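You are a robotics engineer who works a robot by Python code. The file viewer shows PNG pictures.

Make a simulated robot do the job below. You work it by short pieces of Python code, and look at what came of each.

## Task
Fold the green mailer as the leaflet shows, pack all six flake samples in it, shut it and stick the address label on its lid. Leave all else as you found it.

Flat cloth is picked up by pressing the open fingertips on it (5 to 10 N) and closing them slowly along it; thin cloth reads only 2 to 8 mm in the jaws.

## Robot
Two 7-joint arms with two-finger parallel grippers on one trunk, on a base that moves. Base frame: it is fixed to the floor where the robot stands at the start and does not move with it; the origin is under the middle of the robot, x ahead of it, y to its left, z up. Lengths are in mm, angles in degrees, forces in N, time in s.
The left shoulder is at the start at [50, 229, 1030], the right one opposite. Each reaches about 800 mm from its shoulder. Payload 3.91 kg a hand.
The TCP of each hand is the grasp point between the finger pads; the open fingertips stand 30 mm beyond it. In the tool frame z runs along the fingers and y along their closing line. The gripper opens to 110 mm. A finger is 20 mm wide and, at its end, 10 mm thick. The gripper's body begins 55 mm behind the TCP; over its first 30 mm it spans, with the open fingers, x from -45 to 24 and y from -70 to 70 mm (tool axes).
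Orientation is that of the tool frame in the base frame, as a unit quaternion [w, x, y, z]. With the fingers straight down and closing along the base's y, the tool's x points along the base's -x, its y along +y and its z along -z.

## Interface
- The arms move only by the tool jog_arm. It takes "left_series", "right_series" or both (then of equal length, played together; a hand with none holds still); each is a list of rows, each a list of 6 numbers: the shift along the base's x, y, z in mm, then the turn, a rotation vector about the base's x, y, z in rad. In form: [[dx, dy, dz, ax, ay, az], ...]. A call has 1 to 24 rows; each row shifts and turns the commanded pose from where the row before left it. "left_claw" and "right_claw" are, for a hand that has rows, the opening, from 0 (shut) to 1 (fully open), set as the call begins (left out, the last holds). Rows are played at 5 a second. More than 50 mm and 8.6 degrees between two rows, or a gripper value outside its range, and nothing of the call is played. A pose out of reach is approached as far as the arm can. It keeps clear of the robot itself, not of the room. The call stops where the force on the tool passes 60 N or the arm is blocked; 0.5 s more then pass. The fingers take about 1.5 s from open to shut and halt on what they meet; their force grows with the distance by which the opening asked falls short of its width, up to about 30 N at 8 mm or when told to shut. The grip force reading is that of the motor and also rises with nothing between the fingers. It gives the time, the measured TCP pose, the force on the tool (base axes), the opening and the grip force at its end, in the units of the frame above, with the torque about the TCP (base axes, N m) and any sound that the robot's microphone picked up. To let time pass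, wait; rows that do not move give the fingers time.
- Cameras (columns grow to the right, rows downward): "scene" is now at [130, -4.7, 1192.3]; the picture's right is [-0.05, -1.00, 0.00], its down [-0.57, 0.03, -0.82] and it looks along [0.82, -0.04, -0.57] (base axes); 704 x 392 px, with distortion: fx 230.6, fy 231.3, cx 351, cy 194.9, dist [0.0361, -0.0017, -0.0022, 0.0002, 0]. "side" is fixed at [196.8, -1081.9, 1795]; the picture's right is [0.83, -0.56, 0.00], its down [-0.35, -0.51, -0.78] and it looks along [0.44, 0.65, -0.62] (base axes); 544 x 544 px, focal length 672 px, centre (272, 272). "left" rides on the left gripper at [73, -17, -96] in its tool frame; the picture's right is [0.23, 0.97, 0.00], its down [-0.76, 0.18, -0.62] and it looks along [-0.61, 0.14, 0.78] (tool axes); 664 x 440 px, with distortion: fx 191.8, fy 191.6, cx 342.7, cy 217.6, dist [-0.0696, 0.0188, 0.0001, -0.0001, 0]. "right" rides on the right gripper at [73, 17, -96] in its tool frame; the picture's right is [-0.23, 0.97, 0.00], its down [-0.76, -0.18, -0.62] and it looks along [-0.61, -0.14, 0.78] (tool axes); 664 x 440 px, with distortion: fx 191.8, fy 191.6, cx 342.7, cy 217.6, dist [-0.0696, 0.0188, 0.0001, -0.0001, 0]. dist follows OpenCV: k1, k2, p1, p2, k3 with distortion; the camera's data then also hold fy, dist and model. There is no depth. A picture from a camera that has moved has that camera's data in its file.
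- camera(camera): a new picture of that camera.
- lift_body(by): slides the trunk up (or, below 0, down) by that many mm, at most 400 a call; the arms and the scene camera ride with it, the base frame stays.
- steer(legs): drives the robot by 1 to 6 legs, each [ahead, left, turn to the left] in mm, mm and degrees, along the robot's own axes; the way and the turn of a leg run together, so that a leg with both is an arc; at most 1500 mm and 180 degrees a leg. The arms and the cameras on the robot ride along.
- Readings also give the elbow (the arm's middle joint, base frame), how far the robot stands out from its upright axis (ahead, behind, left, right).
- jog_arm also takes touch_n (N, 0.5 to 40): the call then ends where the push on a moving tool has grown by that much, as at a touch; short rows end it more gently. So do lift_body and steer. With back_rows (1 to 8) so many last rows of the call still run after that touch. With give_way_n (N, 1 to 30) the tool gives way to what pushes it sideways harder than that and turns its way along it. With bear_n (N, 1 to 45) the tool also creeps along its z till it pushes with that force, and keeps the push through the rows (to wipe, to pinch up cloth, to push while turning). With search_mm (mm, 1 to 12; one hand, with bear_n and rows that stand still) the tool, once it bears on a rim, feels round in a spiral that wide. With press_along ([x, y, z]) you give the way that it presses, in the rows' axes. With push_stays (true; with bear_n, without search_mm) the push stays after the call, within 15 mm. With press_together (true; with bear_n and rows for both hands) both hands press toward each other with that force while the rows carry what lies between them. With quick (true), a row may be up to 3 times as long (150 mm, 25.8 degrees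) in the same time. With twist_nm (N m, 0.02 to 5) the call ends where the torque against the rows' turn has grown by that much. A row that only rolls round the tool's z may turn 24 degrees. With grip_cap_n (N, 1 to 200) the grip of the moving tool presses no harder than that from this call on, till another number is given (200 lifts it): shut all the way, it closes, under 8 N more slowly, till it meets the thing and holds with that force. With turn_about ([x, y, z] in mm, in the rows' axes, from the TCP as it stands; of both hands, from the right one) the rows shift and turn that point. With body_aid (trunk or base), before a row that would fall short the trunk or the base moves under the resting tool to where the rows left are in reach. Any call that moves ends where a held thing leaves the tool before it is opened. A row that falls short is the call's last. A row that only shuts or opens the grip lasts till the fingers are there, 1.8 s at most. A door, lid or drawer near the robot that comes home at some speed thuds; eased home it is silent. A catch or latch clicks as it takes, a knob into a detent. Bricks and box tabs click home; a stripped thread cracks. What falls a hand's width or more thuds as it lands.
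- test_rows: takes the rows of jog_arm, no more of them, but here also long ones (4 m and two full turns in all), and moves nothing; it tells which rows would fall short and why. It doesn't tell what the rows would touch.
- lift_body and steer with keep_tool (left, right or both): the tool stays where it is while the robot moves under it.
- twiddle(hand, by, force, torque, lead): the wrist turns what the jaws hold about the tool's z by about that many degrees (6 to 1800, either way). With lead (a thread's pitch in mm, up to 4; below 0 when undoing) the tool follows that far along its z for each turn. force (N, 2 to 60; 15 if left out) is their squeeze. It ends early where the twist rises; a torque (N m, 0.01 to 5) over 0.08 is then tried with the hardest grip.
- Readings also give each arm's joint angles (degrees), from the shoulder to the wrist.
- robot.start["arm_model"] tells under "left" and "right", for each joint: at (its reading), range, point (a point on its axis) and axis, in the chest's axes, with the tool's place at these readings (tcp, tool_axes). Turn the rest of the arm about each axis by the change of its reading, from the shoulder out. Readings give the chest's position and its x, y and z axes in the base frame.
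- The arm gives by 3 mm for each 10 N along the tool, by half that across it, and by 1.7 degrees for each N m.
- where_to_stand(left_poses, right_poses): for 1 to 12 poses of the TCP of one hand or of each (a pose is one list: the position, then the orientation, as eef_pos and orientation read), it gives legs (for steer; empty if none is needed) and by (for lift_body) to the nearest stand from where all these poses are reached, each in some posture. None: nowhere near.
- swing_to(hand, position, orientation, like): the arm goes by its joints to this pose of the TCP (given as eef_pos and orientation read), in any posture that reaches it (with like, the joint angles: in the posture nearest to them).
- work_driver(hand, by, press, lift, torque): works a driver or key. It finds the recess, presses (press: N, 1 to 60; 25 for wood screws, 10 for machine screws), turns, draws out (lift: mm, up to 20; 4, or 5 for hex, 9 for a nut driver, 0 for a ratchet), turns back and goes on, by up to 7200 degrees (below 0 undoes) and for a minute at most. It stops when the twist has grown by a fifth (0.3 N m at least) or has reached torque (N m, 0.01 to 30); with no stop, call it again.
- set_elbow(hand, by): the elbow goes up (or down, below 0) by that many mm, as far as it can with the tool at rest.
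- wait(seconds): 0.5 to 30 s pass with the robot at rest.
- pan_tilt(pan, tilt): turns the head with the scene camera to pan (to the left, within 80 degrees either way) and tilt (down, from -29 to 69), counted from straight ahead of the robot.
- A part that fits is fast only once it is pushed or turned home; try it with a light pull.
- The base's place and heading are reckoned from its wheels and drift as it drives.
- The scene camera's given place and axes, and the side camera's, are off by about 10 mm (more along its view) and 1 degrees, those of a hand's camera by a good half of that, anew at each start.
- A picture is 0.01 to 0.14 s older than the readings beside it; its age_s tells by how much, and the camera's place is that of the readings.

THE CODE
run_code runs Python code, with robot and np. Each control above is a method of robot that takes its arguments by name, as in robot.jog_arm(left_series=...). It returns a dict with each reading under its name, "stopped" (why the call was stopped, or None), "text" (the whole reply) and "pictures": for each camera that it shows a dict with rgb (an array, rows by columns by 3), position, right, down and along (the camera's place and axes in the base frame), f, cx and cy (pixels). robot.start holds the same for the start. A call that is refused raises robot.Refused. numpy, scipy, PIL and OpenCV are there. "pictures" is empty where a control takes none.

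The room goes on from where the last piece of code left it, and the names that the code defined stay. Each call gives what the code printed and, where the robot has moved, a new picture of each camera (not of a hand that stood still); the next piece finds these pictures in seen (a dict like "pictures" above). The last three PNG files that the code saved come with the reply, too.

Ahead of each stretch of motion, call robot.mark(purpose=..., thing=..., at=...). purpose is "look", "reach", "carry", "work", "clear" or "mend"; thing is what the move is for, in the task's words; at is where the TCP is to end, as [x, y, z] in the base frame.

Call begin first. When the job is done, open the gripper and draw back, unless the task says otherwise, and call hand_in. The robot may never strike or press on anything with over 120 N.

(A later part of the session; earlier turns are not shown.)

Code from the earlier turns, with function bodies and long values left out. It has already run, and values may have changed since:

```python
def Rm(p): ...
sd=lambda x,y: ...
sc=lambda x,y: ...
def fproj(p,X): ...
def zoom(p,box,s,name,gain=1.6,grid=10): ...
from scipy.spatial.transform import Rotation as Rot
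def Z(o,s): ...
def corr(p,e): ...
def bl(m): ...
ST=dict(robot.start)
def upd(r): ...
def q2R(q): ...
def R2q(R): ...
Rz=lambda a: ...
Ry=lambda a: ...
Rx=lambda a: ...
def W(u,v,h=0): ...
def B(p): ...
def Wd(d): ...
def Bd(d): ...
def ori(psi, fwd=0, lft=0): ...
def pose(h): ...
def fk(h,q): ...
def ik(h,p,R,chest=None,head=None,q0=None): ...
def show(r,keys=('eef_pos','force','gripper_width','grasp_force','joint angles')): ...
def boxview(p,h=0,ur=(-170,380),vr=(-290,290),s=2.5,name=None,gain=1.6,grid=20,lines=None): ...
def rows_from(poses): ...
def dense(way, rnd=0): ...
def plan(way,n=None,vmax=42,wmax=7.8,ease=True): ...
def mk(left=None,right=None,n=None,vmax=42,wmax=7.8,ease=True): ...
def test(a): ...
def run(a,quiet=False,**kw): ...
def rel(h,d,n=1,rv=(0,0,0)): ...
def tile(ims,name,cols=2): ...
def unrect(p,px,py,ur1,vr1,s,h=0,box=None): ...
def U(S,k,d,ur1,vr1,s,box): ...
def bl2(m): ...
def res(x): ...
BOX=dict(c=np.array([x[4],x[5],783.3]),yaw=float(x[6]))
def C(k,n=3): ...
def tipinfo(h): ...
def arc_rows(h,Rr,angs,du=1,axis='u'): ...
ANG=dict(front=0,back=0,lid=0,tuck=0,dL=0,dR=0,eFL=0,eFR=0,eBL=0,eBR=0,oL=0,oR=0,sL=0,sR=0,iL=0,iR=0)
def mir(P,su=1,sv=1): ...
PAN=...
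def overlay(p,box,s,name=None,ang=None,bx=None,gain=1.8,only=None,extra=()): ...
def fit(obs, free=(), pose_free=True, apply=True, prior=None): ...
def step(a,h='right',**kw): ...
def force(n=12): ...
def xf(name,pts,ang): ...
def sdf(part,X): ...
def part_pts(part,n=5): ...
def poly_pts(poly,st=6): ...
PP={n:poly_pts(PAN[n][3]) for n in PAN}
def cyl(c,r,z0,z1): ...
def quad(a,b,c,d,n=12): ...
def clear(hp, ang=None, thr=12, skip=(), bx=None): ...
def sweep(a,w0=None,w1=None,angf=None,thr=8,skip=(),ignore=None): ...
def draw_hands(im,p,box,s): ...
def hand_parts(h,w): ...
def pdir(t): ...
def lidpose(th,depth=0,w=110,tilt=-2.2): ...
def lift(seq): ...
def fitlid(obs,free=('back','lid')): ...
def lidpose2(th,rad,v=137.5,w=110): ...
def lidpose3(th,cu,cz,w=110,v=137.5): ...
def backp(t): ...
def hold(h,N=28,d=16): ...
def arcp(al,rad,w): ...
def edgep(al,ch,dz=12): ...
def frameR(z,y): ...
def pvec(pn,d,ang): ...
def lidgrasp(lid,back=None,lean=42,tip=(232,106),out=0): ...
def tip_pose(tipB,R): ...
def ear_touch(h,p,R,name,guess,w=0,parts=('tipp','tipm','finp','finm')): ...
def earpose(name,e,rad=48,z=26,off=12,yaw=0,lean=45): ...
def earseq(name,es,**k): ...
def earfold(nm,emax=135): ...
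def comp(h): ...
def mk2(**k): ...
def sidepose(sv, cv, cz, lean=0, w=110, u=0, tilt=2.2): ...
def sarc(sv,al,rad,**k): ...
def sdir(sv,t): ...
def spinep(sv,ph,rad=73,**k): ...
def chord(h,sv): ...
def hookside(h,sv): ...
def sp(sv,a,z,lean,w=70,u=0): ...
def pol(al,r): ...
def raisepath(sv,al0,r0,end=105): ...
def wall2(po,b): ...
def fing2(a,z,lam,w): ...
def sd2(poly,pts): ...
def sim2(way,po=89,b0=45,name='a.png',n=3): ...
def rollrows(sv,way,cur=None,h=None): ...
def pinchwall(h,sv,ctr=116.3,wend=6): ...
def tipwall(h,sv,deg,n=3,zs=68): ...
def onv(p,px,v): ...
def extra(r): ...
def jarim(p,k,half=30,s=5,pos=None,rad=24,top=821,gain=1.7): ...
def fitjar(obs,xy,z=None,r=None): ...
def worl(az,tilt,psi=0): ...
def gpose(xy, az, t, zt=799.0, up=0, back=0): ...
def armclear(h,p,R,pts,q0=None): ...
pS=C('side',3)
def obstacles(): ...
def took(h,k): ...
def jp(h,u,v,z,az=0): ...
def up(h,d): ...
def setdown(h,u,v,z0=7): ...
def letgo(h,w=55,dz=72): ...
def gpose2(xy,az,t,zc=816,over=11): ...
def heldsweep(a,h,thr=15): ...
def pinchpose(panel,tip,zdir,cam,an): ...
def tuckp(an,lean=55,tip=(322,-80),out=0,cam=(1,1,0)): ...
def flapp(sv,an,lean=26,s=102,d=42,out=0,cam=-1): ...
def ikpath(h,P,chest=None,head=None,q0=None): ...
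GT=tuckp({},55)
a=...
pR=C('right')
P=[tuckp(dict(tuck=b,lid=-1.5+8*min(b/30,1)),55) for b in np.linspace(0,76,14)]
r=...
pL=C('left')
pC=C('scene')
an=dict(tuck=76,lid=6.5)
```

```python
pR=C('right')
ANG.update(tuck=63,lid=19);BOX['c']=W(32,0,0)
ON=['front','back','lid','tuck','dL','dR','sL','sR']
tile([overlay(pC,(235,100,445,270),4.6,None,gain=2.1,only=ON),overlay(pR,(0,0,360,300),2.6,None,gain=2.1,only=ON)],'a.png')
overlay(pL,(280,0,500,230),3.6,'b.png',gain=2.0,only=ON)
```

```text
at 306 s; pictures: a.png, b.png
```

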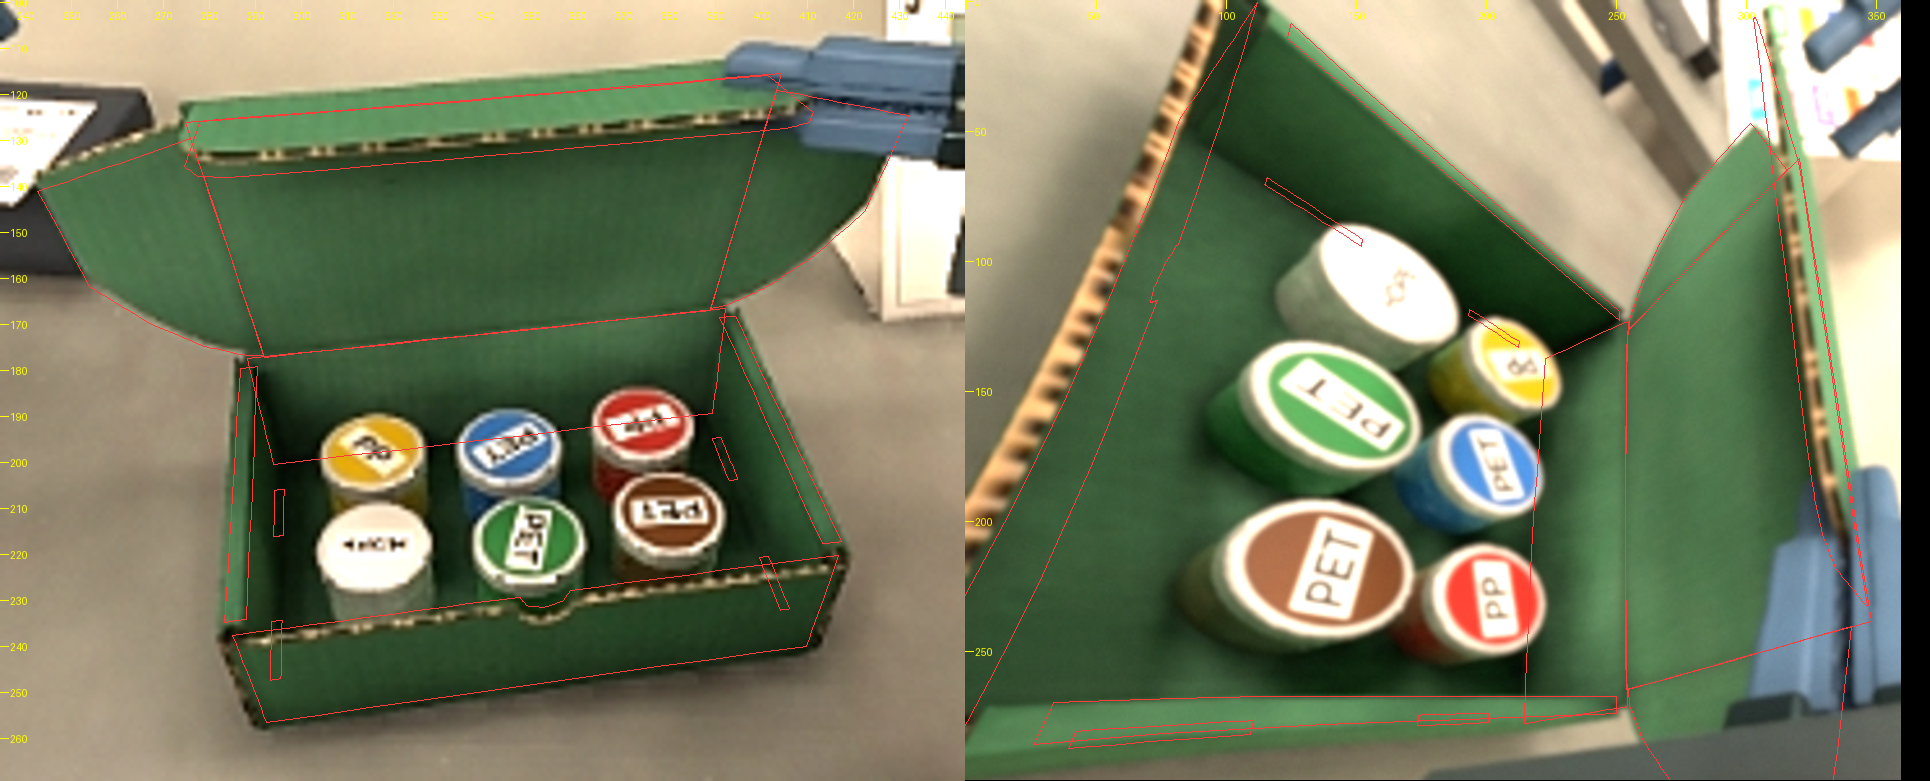

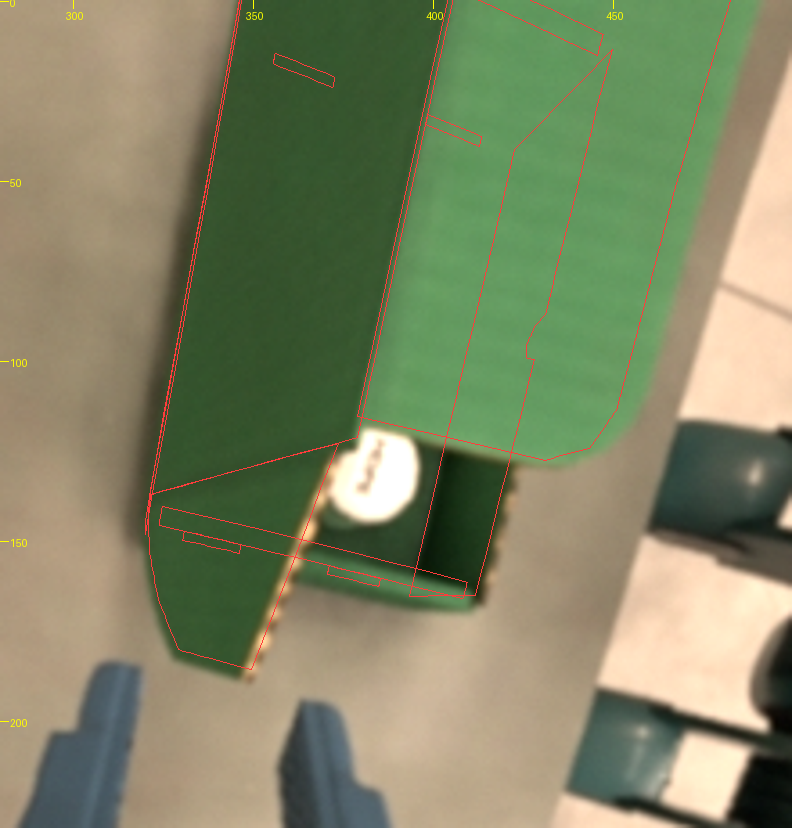

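```python
BOX['c']=W(-1.5,0,0)
cr=W(*xf('lid',[(295,-80,-1.2)],ANG)[0])+[0,0,3];p0,R0c=pose('right');axv=Wd([0,1,0])
def about(p,R,piv,axis,deg,d=(0,0,0)):
    Q=Rot.from_rotvec(np.array(axis)*np.radians(deg));return piv+Q.apply(p-piv)+np.array(d,float),Q*R
P=[about(p0,R0c,cr,axv,-t,(0,0,-4*min(t/6,1))) for t in(0,4,8,11,14)]
a={'right_series':rows_from(P)};rr=test(a);sweep(a,skip=('tuck',),thr=15)
print(ST['right_joint angles'])
if 'every row' in rr['text']: r=step(a);extra(r)
pL=C('left');pC=C('scene');pR=C('right');ANG['tuck']=77
tile([overlay(pC,(235,100,445,270),4.6,None,gain=2.1,only=ON),overlay(pR,(0,0,360,300),2.6,None,gain=2.1,only=ON)],'a.png')
```

```text
4 rows: every row is in reach
clearance: []
[61.9, 62.6, -57.7, 122.7, -73.4, 20.3, -104.2]
t 307.1 None tip [array([ 12.3, -80.8, 209.2]), array([ 12.2, -80.8, 211.2])] F [-0.   1.3  0.9] T [-0.06, 0.26, -0.05]
at 307 s; pictures: scene, right, side, a.png
```

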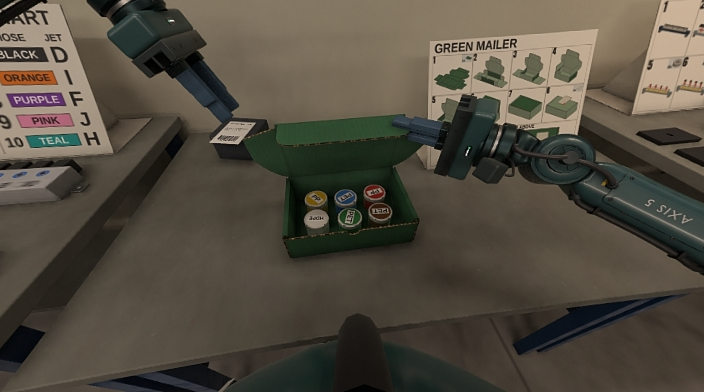

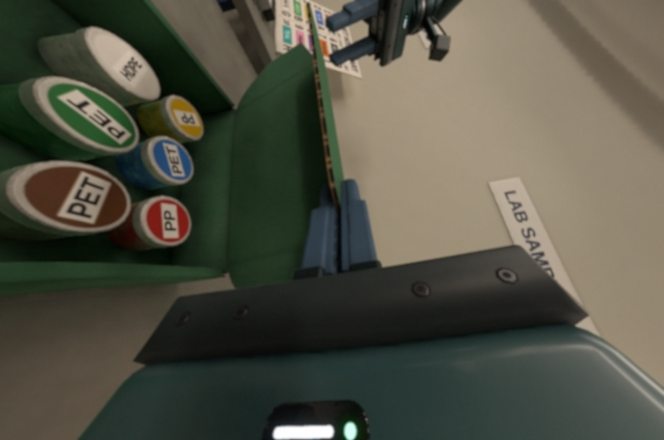

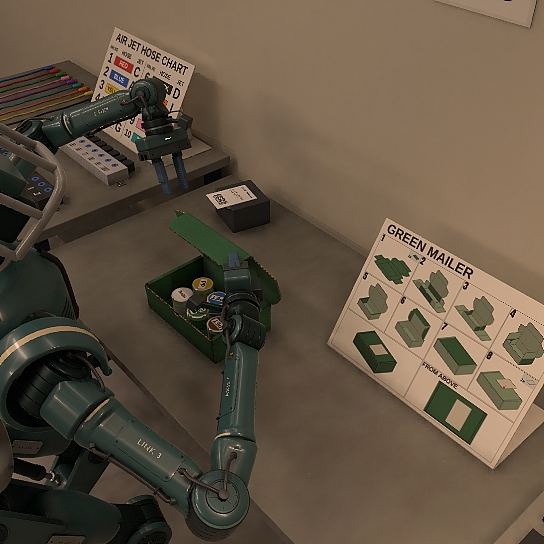

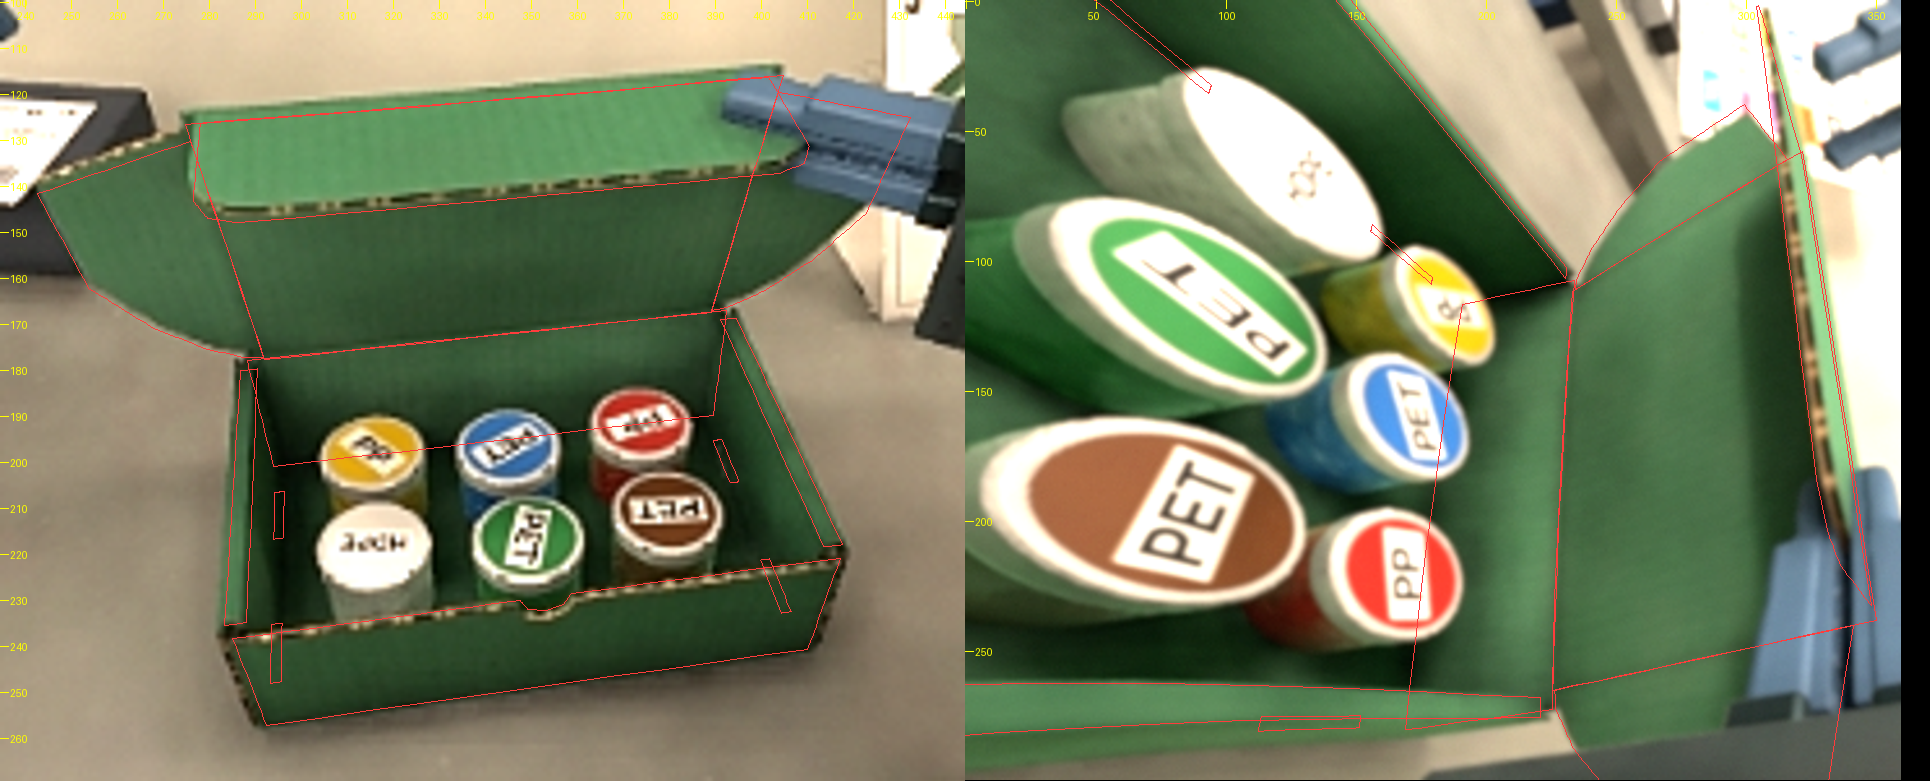

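```python
P=[tuckp(dict(tuck=78-32*t,lid=17.5-17*t),55) for t in np.linspace(0,1,8)]
print((pose('right')[0]-P[0][0]).round(1),np.degrees((pose('right')[1]*P[0][1].inv()).magnitude()))
robot.mark(purpose='clear',thing='tuck flap of the mailer',at=list(map(float,tuckp(dict(tuck=46,lid=0.5),55,out=50)[0])))
r=step({'right_series':rows_from(P)});extra(r)
ANG.update(tuck=46,lid=0.5)
a=mk(right=[tuckp({},55,out=22),tuckp({},55,out=52)],vmax=22);a['right_series']=[[0]*6]+a['right_series']
r=step(a,right_claw=34/110)
pL=C('left');pC=C('scene');pR=C('right')
tile([overlay(pC,(235,60,445,270),4.2,None,gain=2.1,only=ON),overlay(pL,(250,0,470,230),3.8,None,gain=2.0,only=ON)],'a.png')
overlay(pR,(180,0,460,280),3.2,'b.png',gain=2.1,only=ON)
```

```text
[-4.3 -1.5 -0.5] 0.6845868013797429
t 309.1 None tip [array([ 64.1, -78.8, 234.5]), array([ 65.5, -78.8, 235.9])] F [ 0.3 -0.1 -0.3] T [-0.05, 0.1, 0.05]
t 310.9 None tip [array([  37.5, -124.5,  246.5]), array([  62.2, -124.6,  270.2])] F [ 0.2  0.2 -0.2] T [0.03, 0.04, -0.01]
at 311 s; pictures: scene, right, side, a.png, b.png
```

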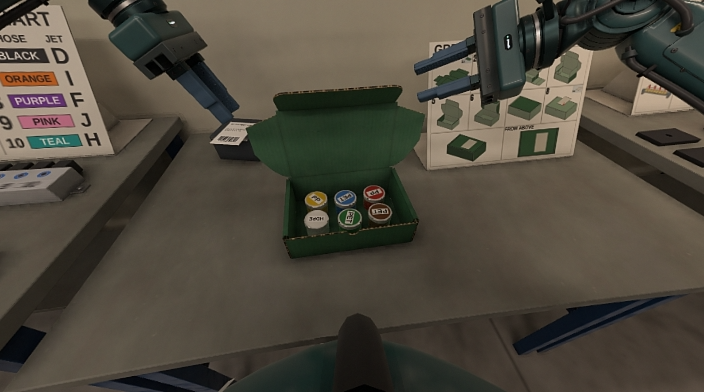

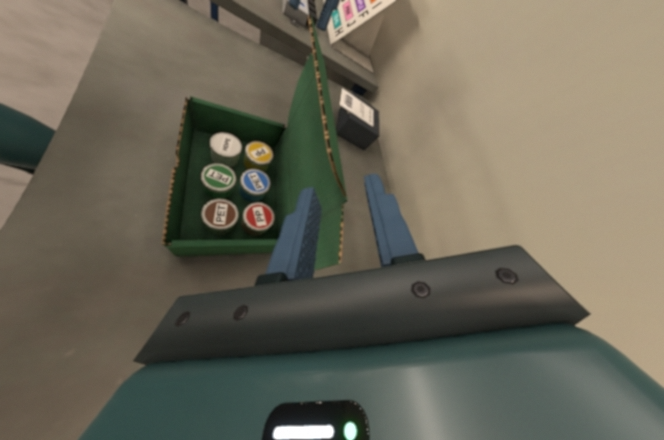

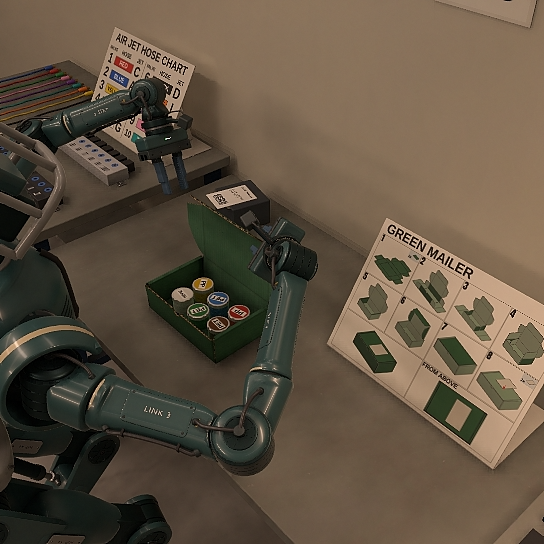

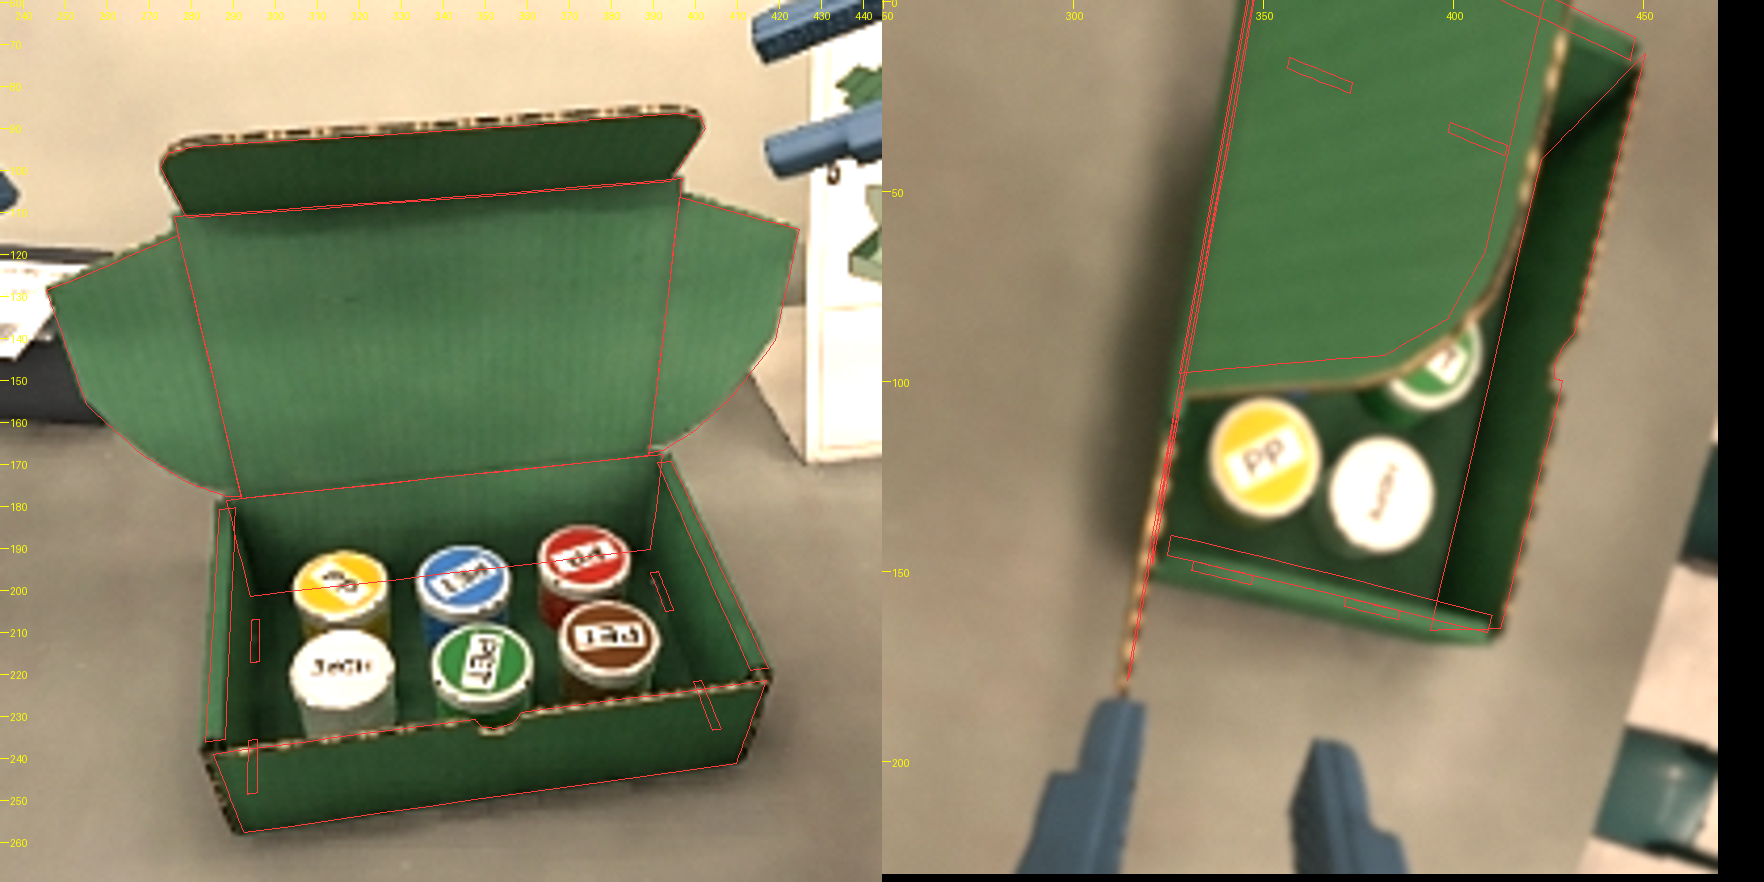

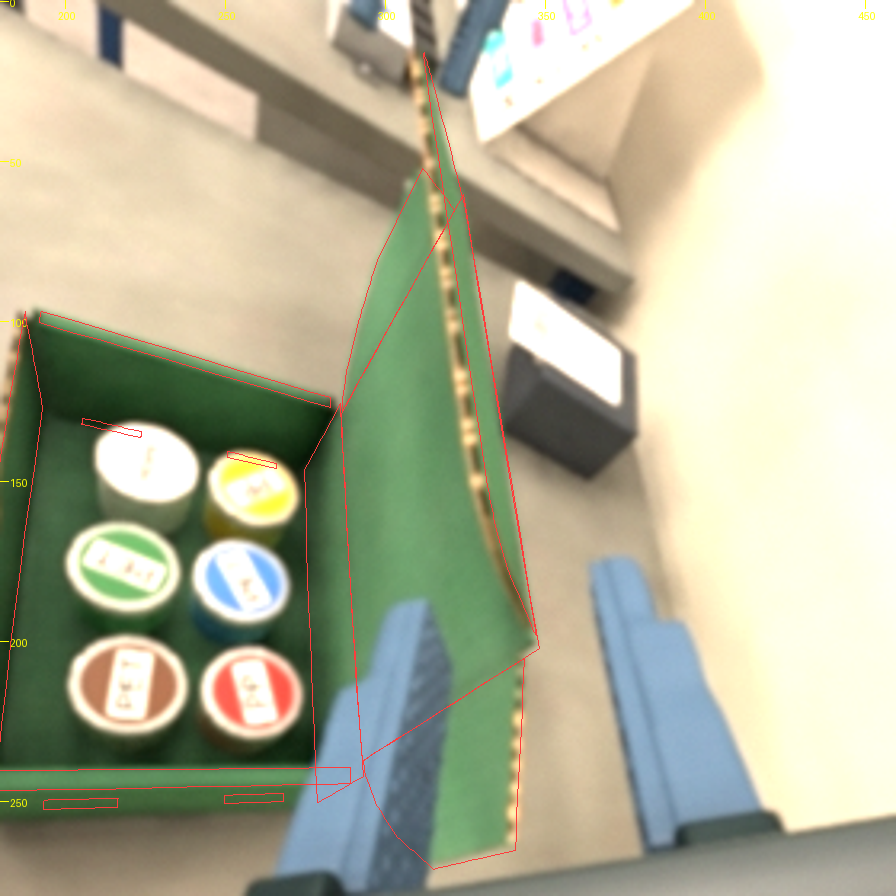

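```python
BOX['c']=W(0,1,0);ANG.update(tuck=47.5)
seq=[dict(dL=b,dR=b,lid=l) for b,l in((0,0.5),(25,1),(50,2),(75,3),(97,5),(97,15),(97,25),(97,35),(97,42))]
for D in(500,520,540):
    for z in(980,1040,1100,1160):
        ch=[*W(-D,0,0)[:2],z];o=ikpath('left',[flapp(1,seq[0],out=35)]+[flapp(1,an) for an in seq],ch,BOX['yaw'],[100,45,-75,80,-65,95,-40])
        print(D,z,o[0],o[-3],o[-1])
print(ST['chest position'],ST['trunk travel left (down, up)'],ST['stands out'])
```

```text
500 980 ([106, 24, -77, 43, -68, 105, -61], 0.0) ([111, 35, -92, 121, -119, 89, 93], 0.0) ([106, 35, -101, 135, -145, 96, 109], 0.0)
500 1040 ([99, 29, -78, 53, -69, 98, -60], 0.0) ([100, 35, -93, 124, -129, 90, 97], 0.0) ([94, 34, -104, 134, -158, 97, 111], 0.0)
500 1100 ([93, 32, -79, 58, -70, 92, -60], 0.0) ([90, 35, -94, 124, -141, 90, 98], 0.0) ([100, 27, -123, 131, -162, 93, 127], 0.0)
500 1160 ([88, 33, -80, 61, -72, 86, -62], 0.0) ([78, 35, -94, 122, -152, 88, 98], 0.0) ([104, 12, -141, 125, -162, 89, 148], 0.0)
520 980 ([107, 17, -79, 28, -69, 107, -69], 0.0) ([110, 34, -93, 117, -119, 87, 91], 0.0) ([105, 35, -101, 131, -146, 93, 107], 0.0)
520 1040 ([100, 24, -79, 42, -70, 100, -65], 0.0) ([100, 35, -94, 120, -129, 87, 94], 0.0) ([94, 34, -104, 130, -158, 94, 109], 0.0)
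520 1100 ([94, 27, -79, 49, -71, 93, -65], 0.0) ([90, 35, -94, 120, -140, 87, 96], 0.0) ([100, 27, -123, 127, -162, 89, 125], 0.0)
520 1160 ([88, 29, -81, 51, -72, 88, -66], 0.0) ([79, 35, -94, 118, -151, 85, 96], 0.0) ([105, 13, -141, 122, -162, 85, 146], 0.0)
540 980 ([108, 7, -78, 8, -74, 109, -79], 6.7) ([107, 34, -91, 113, -121, 87, 87], 0.0) ([102, 35, -99, 127, -148, 91, 103], 0.0)
540 1040 ([101, 16, -80, 26, -71, 102, -73], 0.0) ([101, 34, -95, 115, -129, 84, 92], 0.0) ([94, 34, -104, 127, -158, 90, 107], 0.0)
540 1100 ([95, 21, -80, 36, -71, 95, -71], 0.0) ([91, 34, -95, 116, -140, 84, 94], 0.0) ([100, 28, -122, 124, -162, 86, 123], 0.0)
540 1160 ([89, 23, -81, 40, -72, 89, -72], 0.0) ([80, 34, -95, 114, -150, 82, 95], 0.0) ([105, 14, -141, 118, -162, 81, 144], 0.0)
[259.5, -93.9, 1032.0] [-251.0, 252.0] [545.0, 295.0, 518.0, 546.0]
at 311 s; pictures: none, as the robot has not moved
```

```python
x,y,hd=ST['robot x, y, heading'];tg=W(-515,0,0)[:2];dl=Rz(-hd-4.1).apply([*(tg-[x,y]),0]);print(tg,dl,BOX['yaw']-hd)
robot.mark(purpose='reach',thing='dust flaps of the mailer',at=list(map(float,flapp(-1,{})[0])))
r=robot.steer(legs=[[float(dl[0]),float(dl[1]),float(BOX['yaw']-hd)]],keep_tool='both');show(r);print(r['robot x, y, heading'],r['chest position'])
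pL=C('left');pC=C('scene');pR=C('right')
tile([overlay(pC,(255,60,465,270),4.2,None,gain=2.1,only=ON),overlay(pL,(250,0,470,230),3.8,None,gain=2.0,only=ON)],'a.png')
```

```text
[ 195.5 -158.4] [-65.3 -59.5   0. ] 8.1881091525097
t 313.8 stopped None
  left B [ 65.7 187.7 250.5] F [-0.3  0.1  0.3] w 33.6 g 0.0 q [102, 28, -78, 50, -67, 103, -59]
  right B [  35.1 -151.1  270.2] F [ 0.2 -1.1  0. ] w 34.2 g 0.1 q [84, 54, -64, 95, -63, 52, -79]
[196.1, -159.3, 8.3] [198.0, -157.8, 1034.9]
Traceback (most recent call last):
  File "code139", line 5, in <module>
    tile([overlay(pC,(255,60,465,270),4.2,None,gain=2.1,only=ON),overlay(pL,(250,0,470,230),3.8,None,gain=2.0,only=ON)],'a.png')
          ~~~~~~~^^^^^^^^^^^^^^^^^^^^^^^^^^^^^^^^^^^^^^^^^^^^^^^
  File "code22", line 29, in overlay
    uv=(fproj(p,Xw)+.5-box[:2])*s
        ~~~~~^^^^^^
  File "code4", line 19, in fproj
    z=np.maximum(c[:,2],1e-3); x=c[:,0]/z;y=c[:,1]/z; k1,k2,p1,p2,k3=D(p); r=x*x+y*y
                                                                     ~^^^
TypeError: 'int' object is not callable
at 314 s; pictures: scene, side
```

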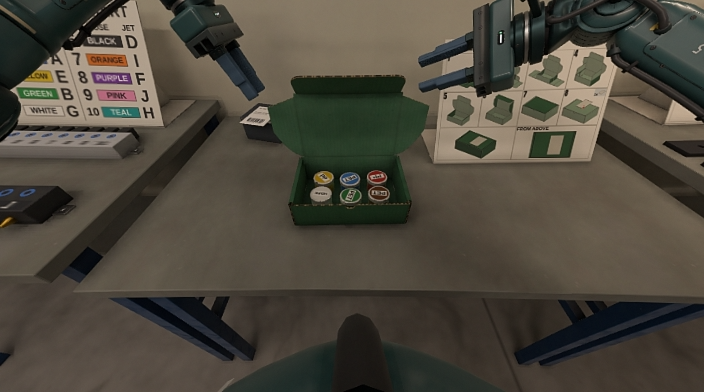

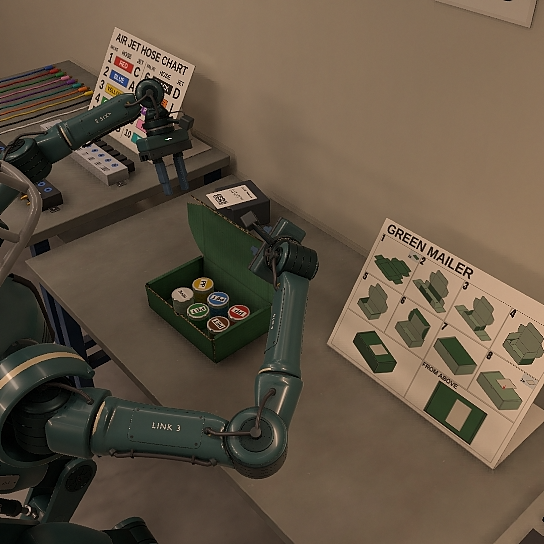

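```python
print({k:(v if k!='rgb' else None) for k,v in pL.items()});print(pS.keys())
def D(p):
    d=p.get('dist');return np.zeros(5) if d is None else np.array(d,float)
tile([overlay(pC,(255,60,465,250),4.4,None,gain=2.1,only=ON),overlay(pL,(250,0,470,230),3.6,None,gain=2.0,only=ON)],'a.png')
overlay(pR,(140,0,420,280),3.2,'b.png',gain=2.1,only=ON)
```

```text
{'position': array([ 772.9,   87.5, 1163.3]), 'right': array([-0.9, -0.3,  0.2]), 'down': array([-0.3,  0.9,  0.2]), 'along': array([-0.2,  0.2, -1. ]), 'f': 191.8, 'cx': 342.7, 'cy': 217.6, 'fy': 191.6, 'dist': array([-0.1,  0. ,  0. , -0. ,  0. ]), 'model': 'radial', 'age_s': 0.026, 'rgb': None}
dict_keys(['position', 'right', 'down', 'along', 'f', 'cx', 'cy', 'age_s', 'rgb'])
at 314 s; pictures: a.png, b.png
```

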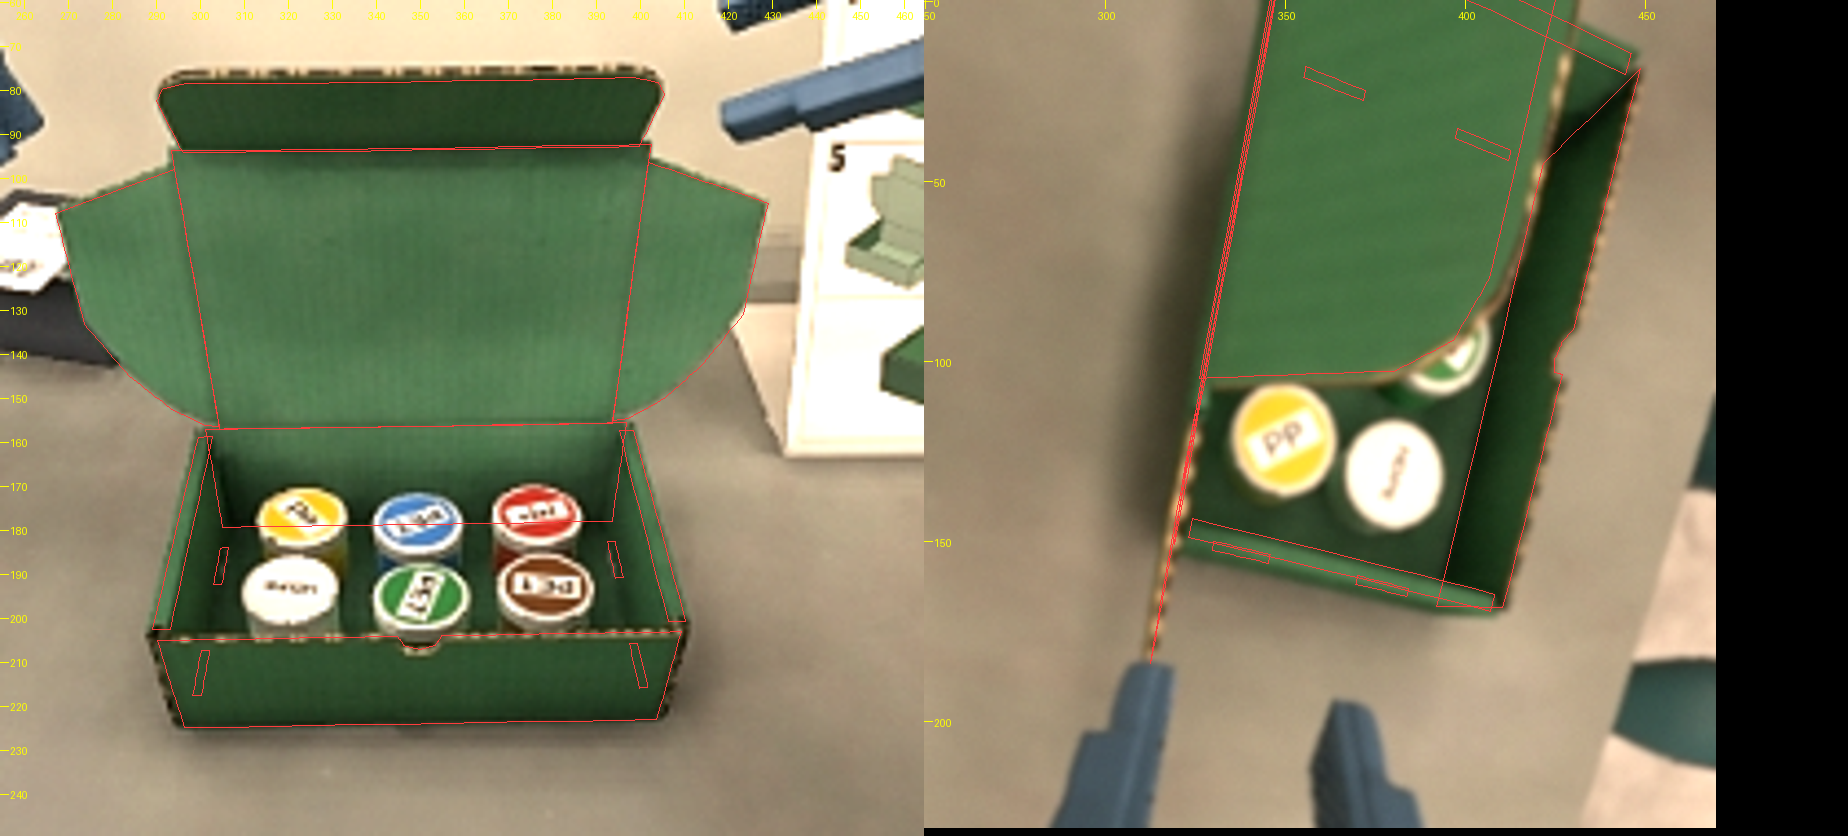

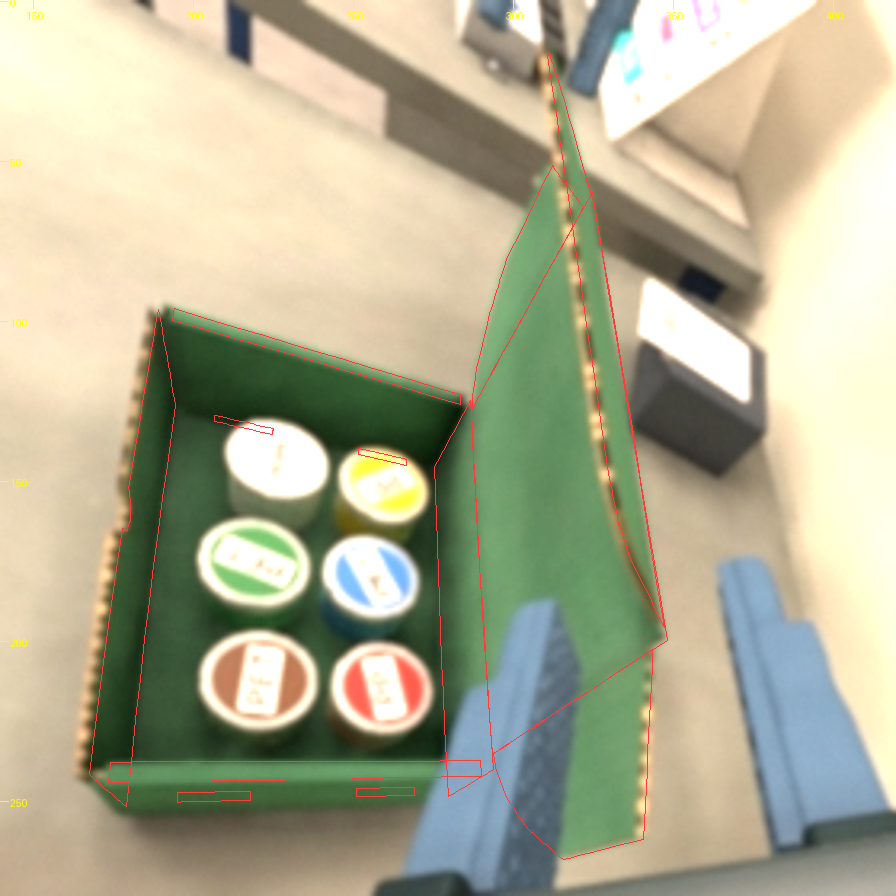

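```python
PP['tuck']=np.array([[p[0]+(2.5 if p[0]>335 else 0),*p[1:]] for p in PP['tuck']]);t=PAN['tuck'];PAN['tuck']=(*t[:3],[(a_+(2.5 if a_>335 else 0),b_) for a_,b_ in t[3]])
FK=dict(lean=29,s=102,d=43)
aA=mk(left=[flapp(1,{},out=45,**FK),flapp(1,{},out=22,**FK),flapp(1,{},**FK)],right=[flapp(-1,{},out=50,**FK),flapp(-1,{},out=25,**FK),flapp(-1,{},**FK)]);test(aA);sweep(aA,thr=18)
S1=[dict(dL=b,dR=b,lid=0.5+4*b/97) for b in np.linspace(0,97,15)]
S2=[dict(dL=97,dR=97,lid=l) for l in np.linspace(4.5,44,8)]
def both(S): return {'left_series':rows_from([flapp(1,an,**FK) for an in S]),'right_series':rows_from([flapp(-1,an,**FK) for an in S])}
a1=both(S1);a2=both(S2)
test({k:aA[k]+a1[k]+a2[k] for k in aA})
for an in (S1[0],S1[7],S1[-1],S2[-1]): print([c for c in clear({'left':(*flapp(1,an,**FK),3),'right':(*flapp(-1,an,**FK),3)},an,22) if not(c[3] in('dL','dR') and c[2][:3] in('tip','fin'))][:6])
```

```text
10 rows: every row is in reach
clearance: [(16.7, 'l', 'tipp', 'dL', 'row6'), (16.7, 'l', 'finp', 'dL', 'row10'), (16.9, 'l', 'tipm', 'dL', 'row6'), (16.9, 'l', 'finm', 'dL', 'row10'), (17.0, 'r', 'tipm', 'dR', 'row9'), (17.0, 'r', 'finm', 'dR', 'row10'), (17.2, 'r', 'tipp', 'dR', 'row9'), (17.2, 'r', 'finp', 'dR', 'row10')]
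31 rows: every row is in reach
[]
[]
[(9.1, 'l', 'body', 'tuck'), (9.1, 'r', 'body', 'tuck')]
[(9.1, 'l', 'body', 'tuck'), (9.1, 'r', 'body', 'tuck')]
at 314 s; pictures: scene, side
```

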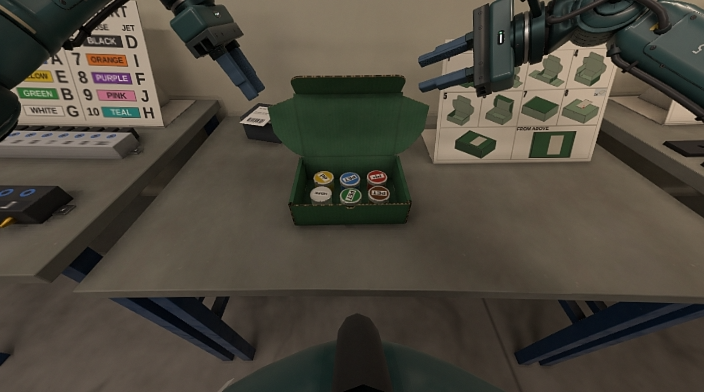

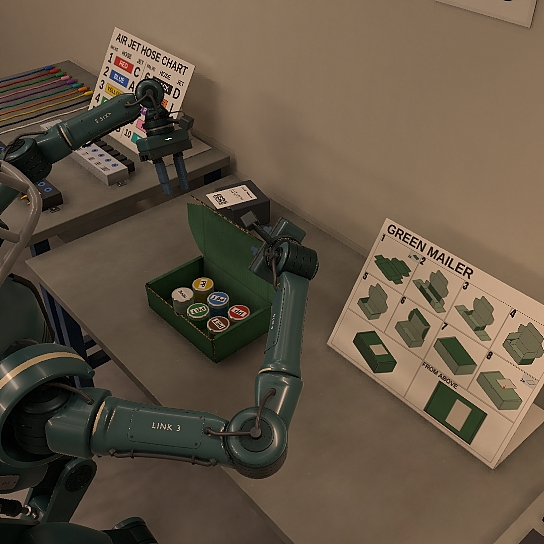

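```python
r=run(aA,quiet=True)
print(pose('left')[0]-flapp(1,{},**FK)[0],pose('right')[0]-flapp(-1,{},**FK)[0])
r=run({**rel('left',(0,0,0),2),**rel('right',(0,0,0),2)},left_claw=0,right_claw=0,grip_cap_n=20)
pL=C('left');pR=C('right');pC=C('scene')
tile([overlay(pL,(230,20,450,270),3.2,None,gain=2.0,only=ON),overlay(pR,(230,20,450,270),3.2,None,gain=2.0,only=ON)],'a.png')
overlay(pC,(235,50,465,250),4,'b.png',gain=2.1,only=ON)
```

```text
[ 1.   0.6 -0.3] [-0.6  1.1  2.2]
t 318.2 stopped None
  left B [ 88.  167.9 195.4] F [ 0.8 -2.2 -0.1] w 2.3 g 17.9 q [96, 28, -78, 51, -68, 94, -61]
  right B [  86.5 -166.5  197.7] F [-0.2  1.3 -0.1] w 2.2 g 18.5 q [97, 27, -80, 50, -66, 94, -62]
  | left joints allow a turn about the tool's z of: [110.0, -240.0]
  | right joints allow a turn about the tool's z of: [240.0, -110.0]
at 318 s; pictures: scene, right, left, side, a.png, b.png
```

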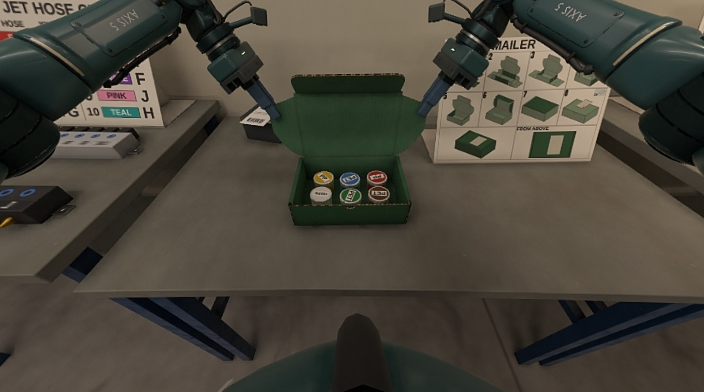

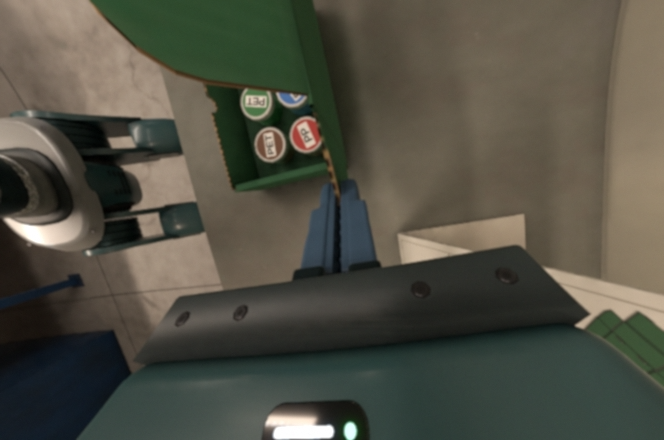

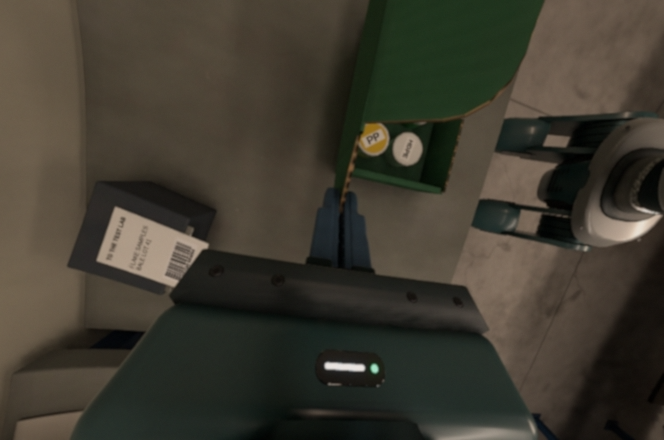

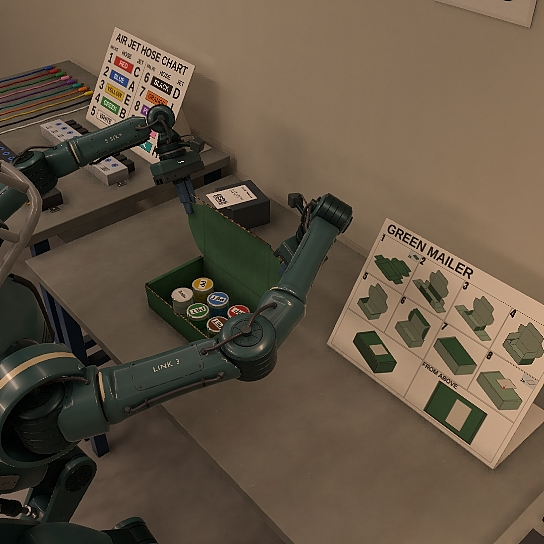

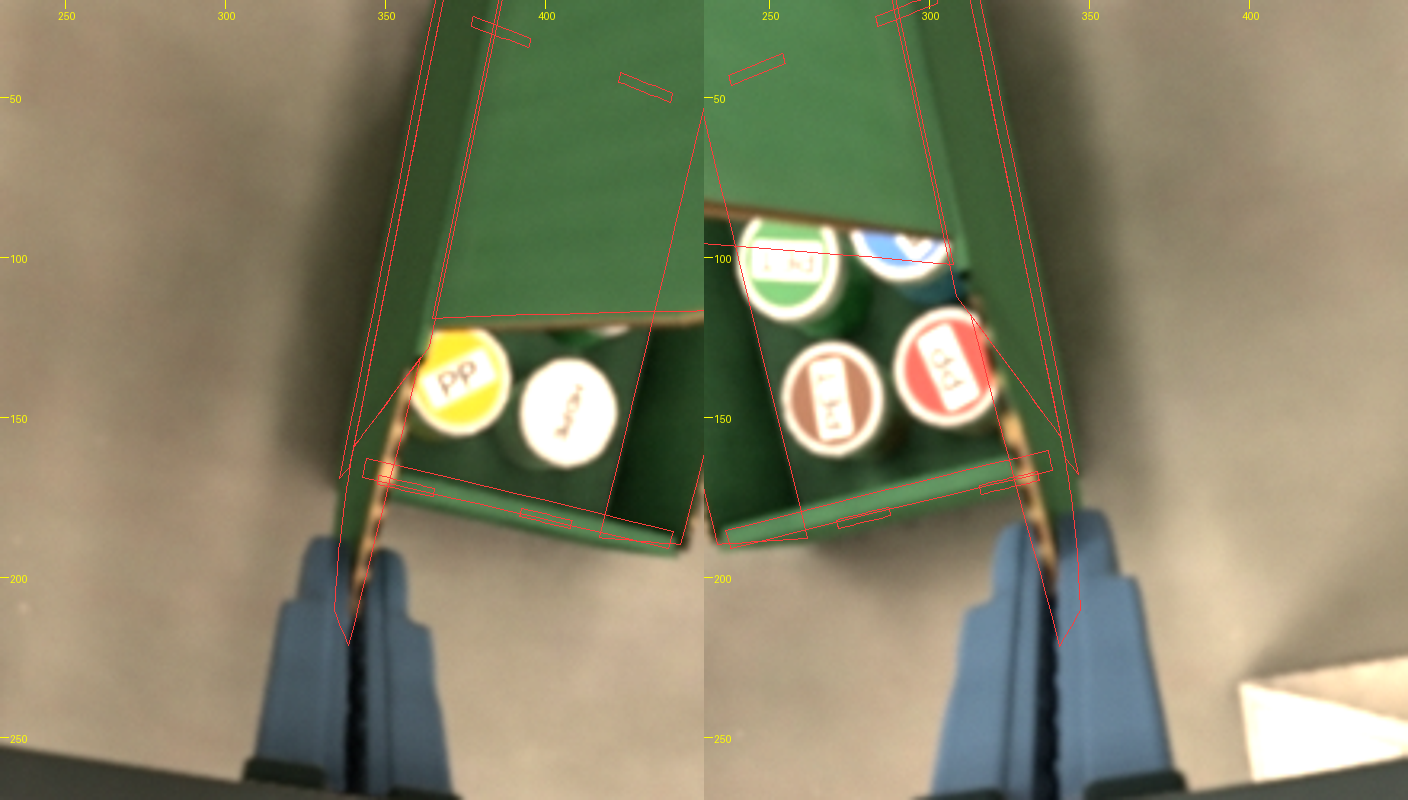

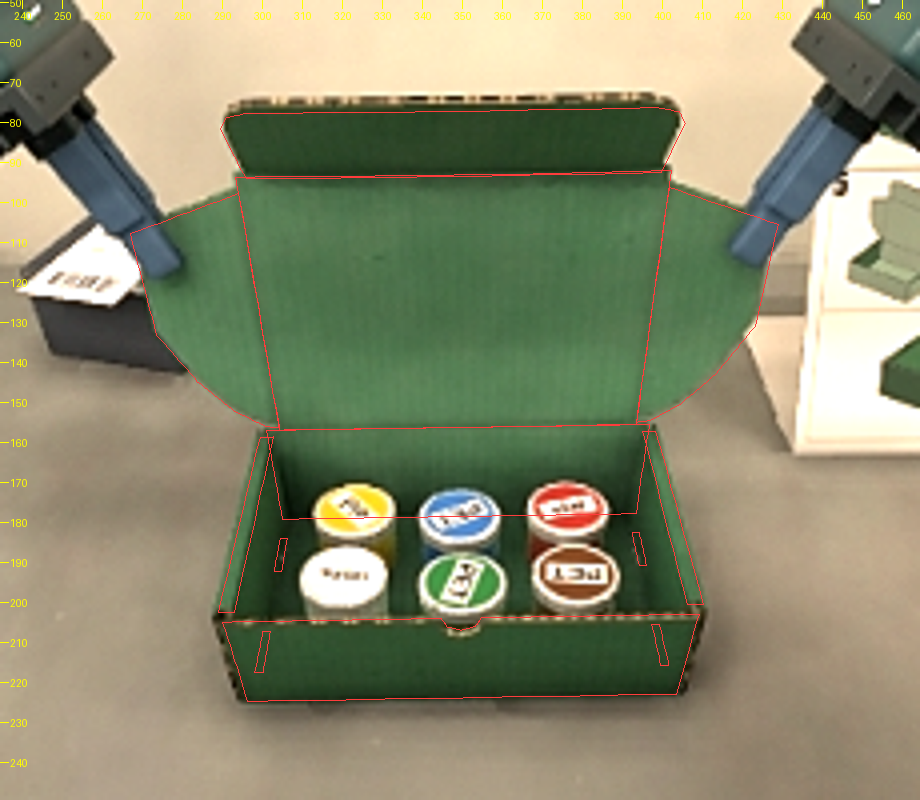

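```python
robot.mark(purpose='work',thing='dust flaps of the mailer',at=list(map(float,flapp(-1,S1[-1],**FK)[0])))
def rep(r):
    print(r['t'],r['stopped'])
    for hh in('left','right'): print('  ',hh,'F',Bd(r[hh+'_force']),'T',np.round(Bd(r[hh+'_torque']),2).tolist(),'w',r[hh+'_gripper_width'],'q',np.round(r[hh+'_joint angles']).astype(int).tolist())
    extra(r);return max(np.linalg.norm(r['left_force']),np.linalg.norm(r['right_force']))
r=run(both(S1[:8]),quiet=True);f=rep(r)
if f<18 and not r['stopped']:
    r=run(both(S1[7:]),quiet=True);rep(r)
pL=C('left');pR=C('right');pC=C('scene');an=S1[-1]
tile([overlay(pL,(130,20,450,270),2.8,None,an,gain=2.0,only=ON),overlay(pR,(230,20,550,270),2.8,None,an,gain=2.0,only=ON)],'a.png')
overlay(pC,(235,50,465,250),4,'b.png',an,gain=2.1,only=ON)
```

```text
320.0 None
   left F [-0.2 -2.   0.8] T [0.03, 0.05, -0.13] w 2.3 q [100, 43, -84, 94, -87, 74, 10]
   right F [ 0.9  0.3 -0.3] T [-0.03, -0.04, 0.12] w 2.2 q [102, 43, -87, 93, -85, 72, 10]
321.8 None
   left F [ 0.4 -0.2  0.1] T [-0.03, 0.0, -0.05] w 2.3 q [107, 30, -92, 99, -104, 87, 77]
   right F [0.9 0.1 0.1] T [-0.02, -0.01, 0.15] w 2.2 q [110, 29, -95, 99, -102, 84, 77]
at 322 s; pictures: scene, right, left, side, a.png, b.png
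```

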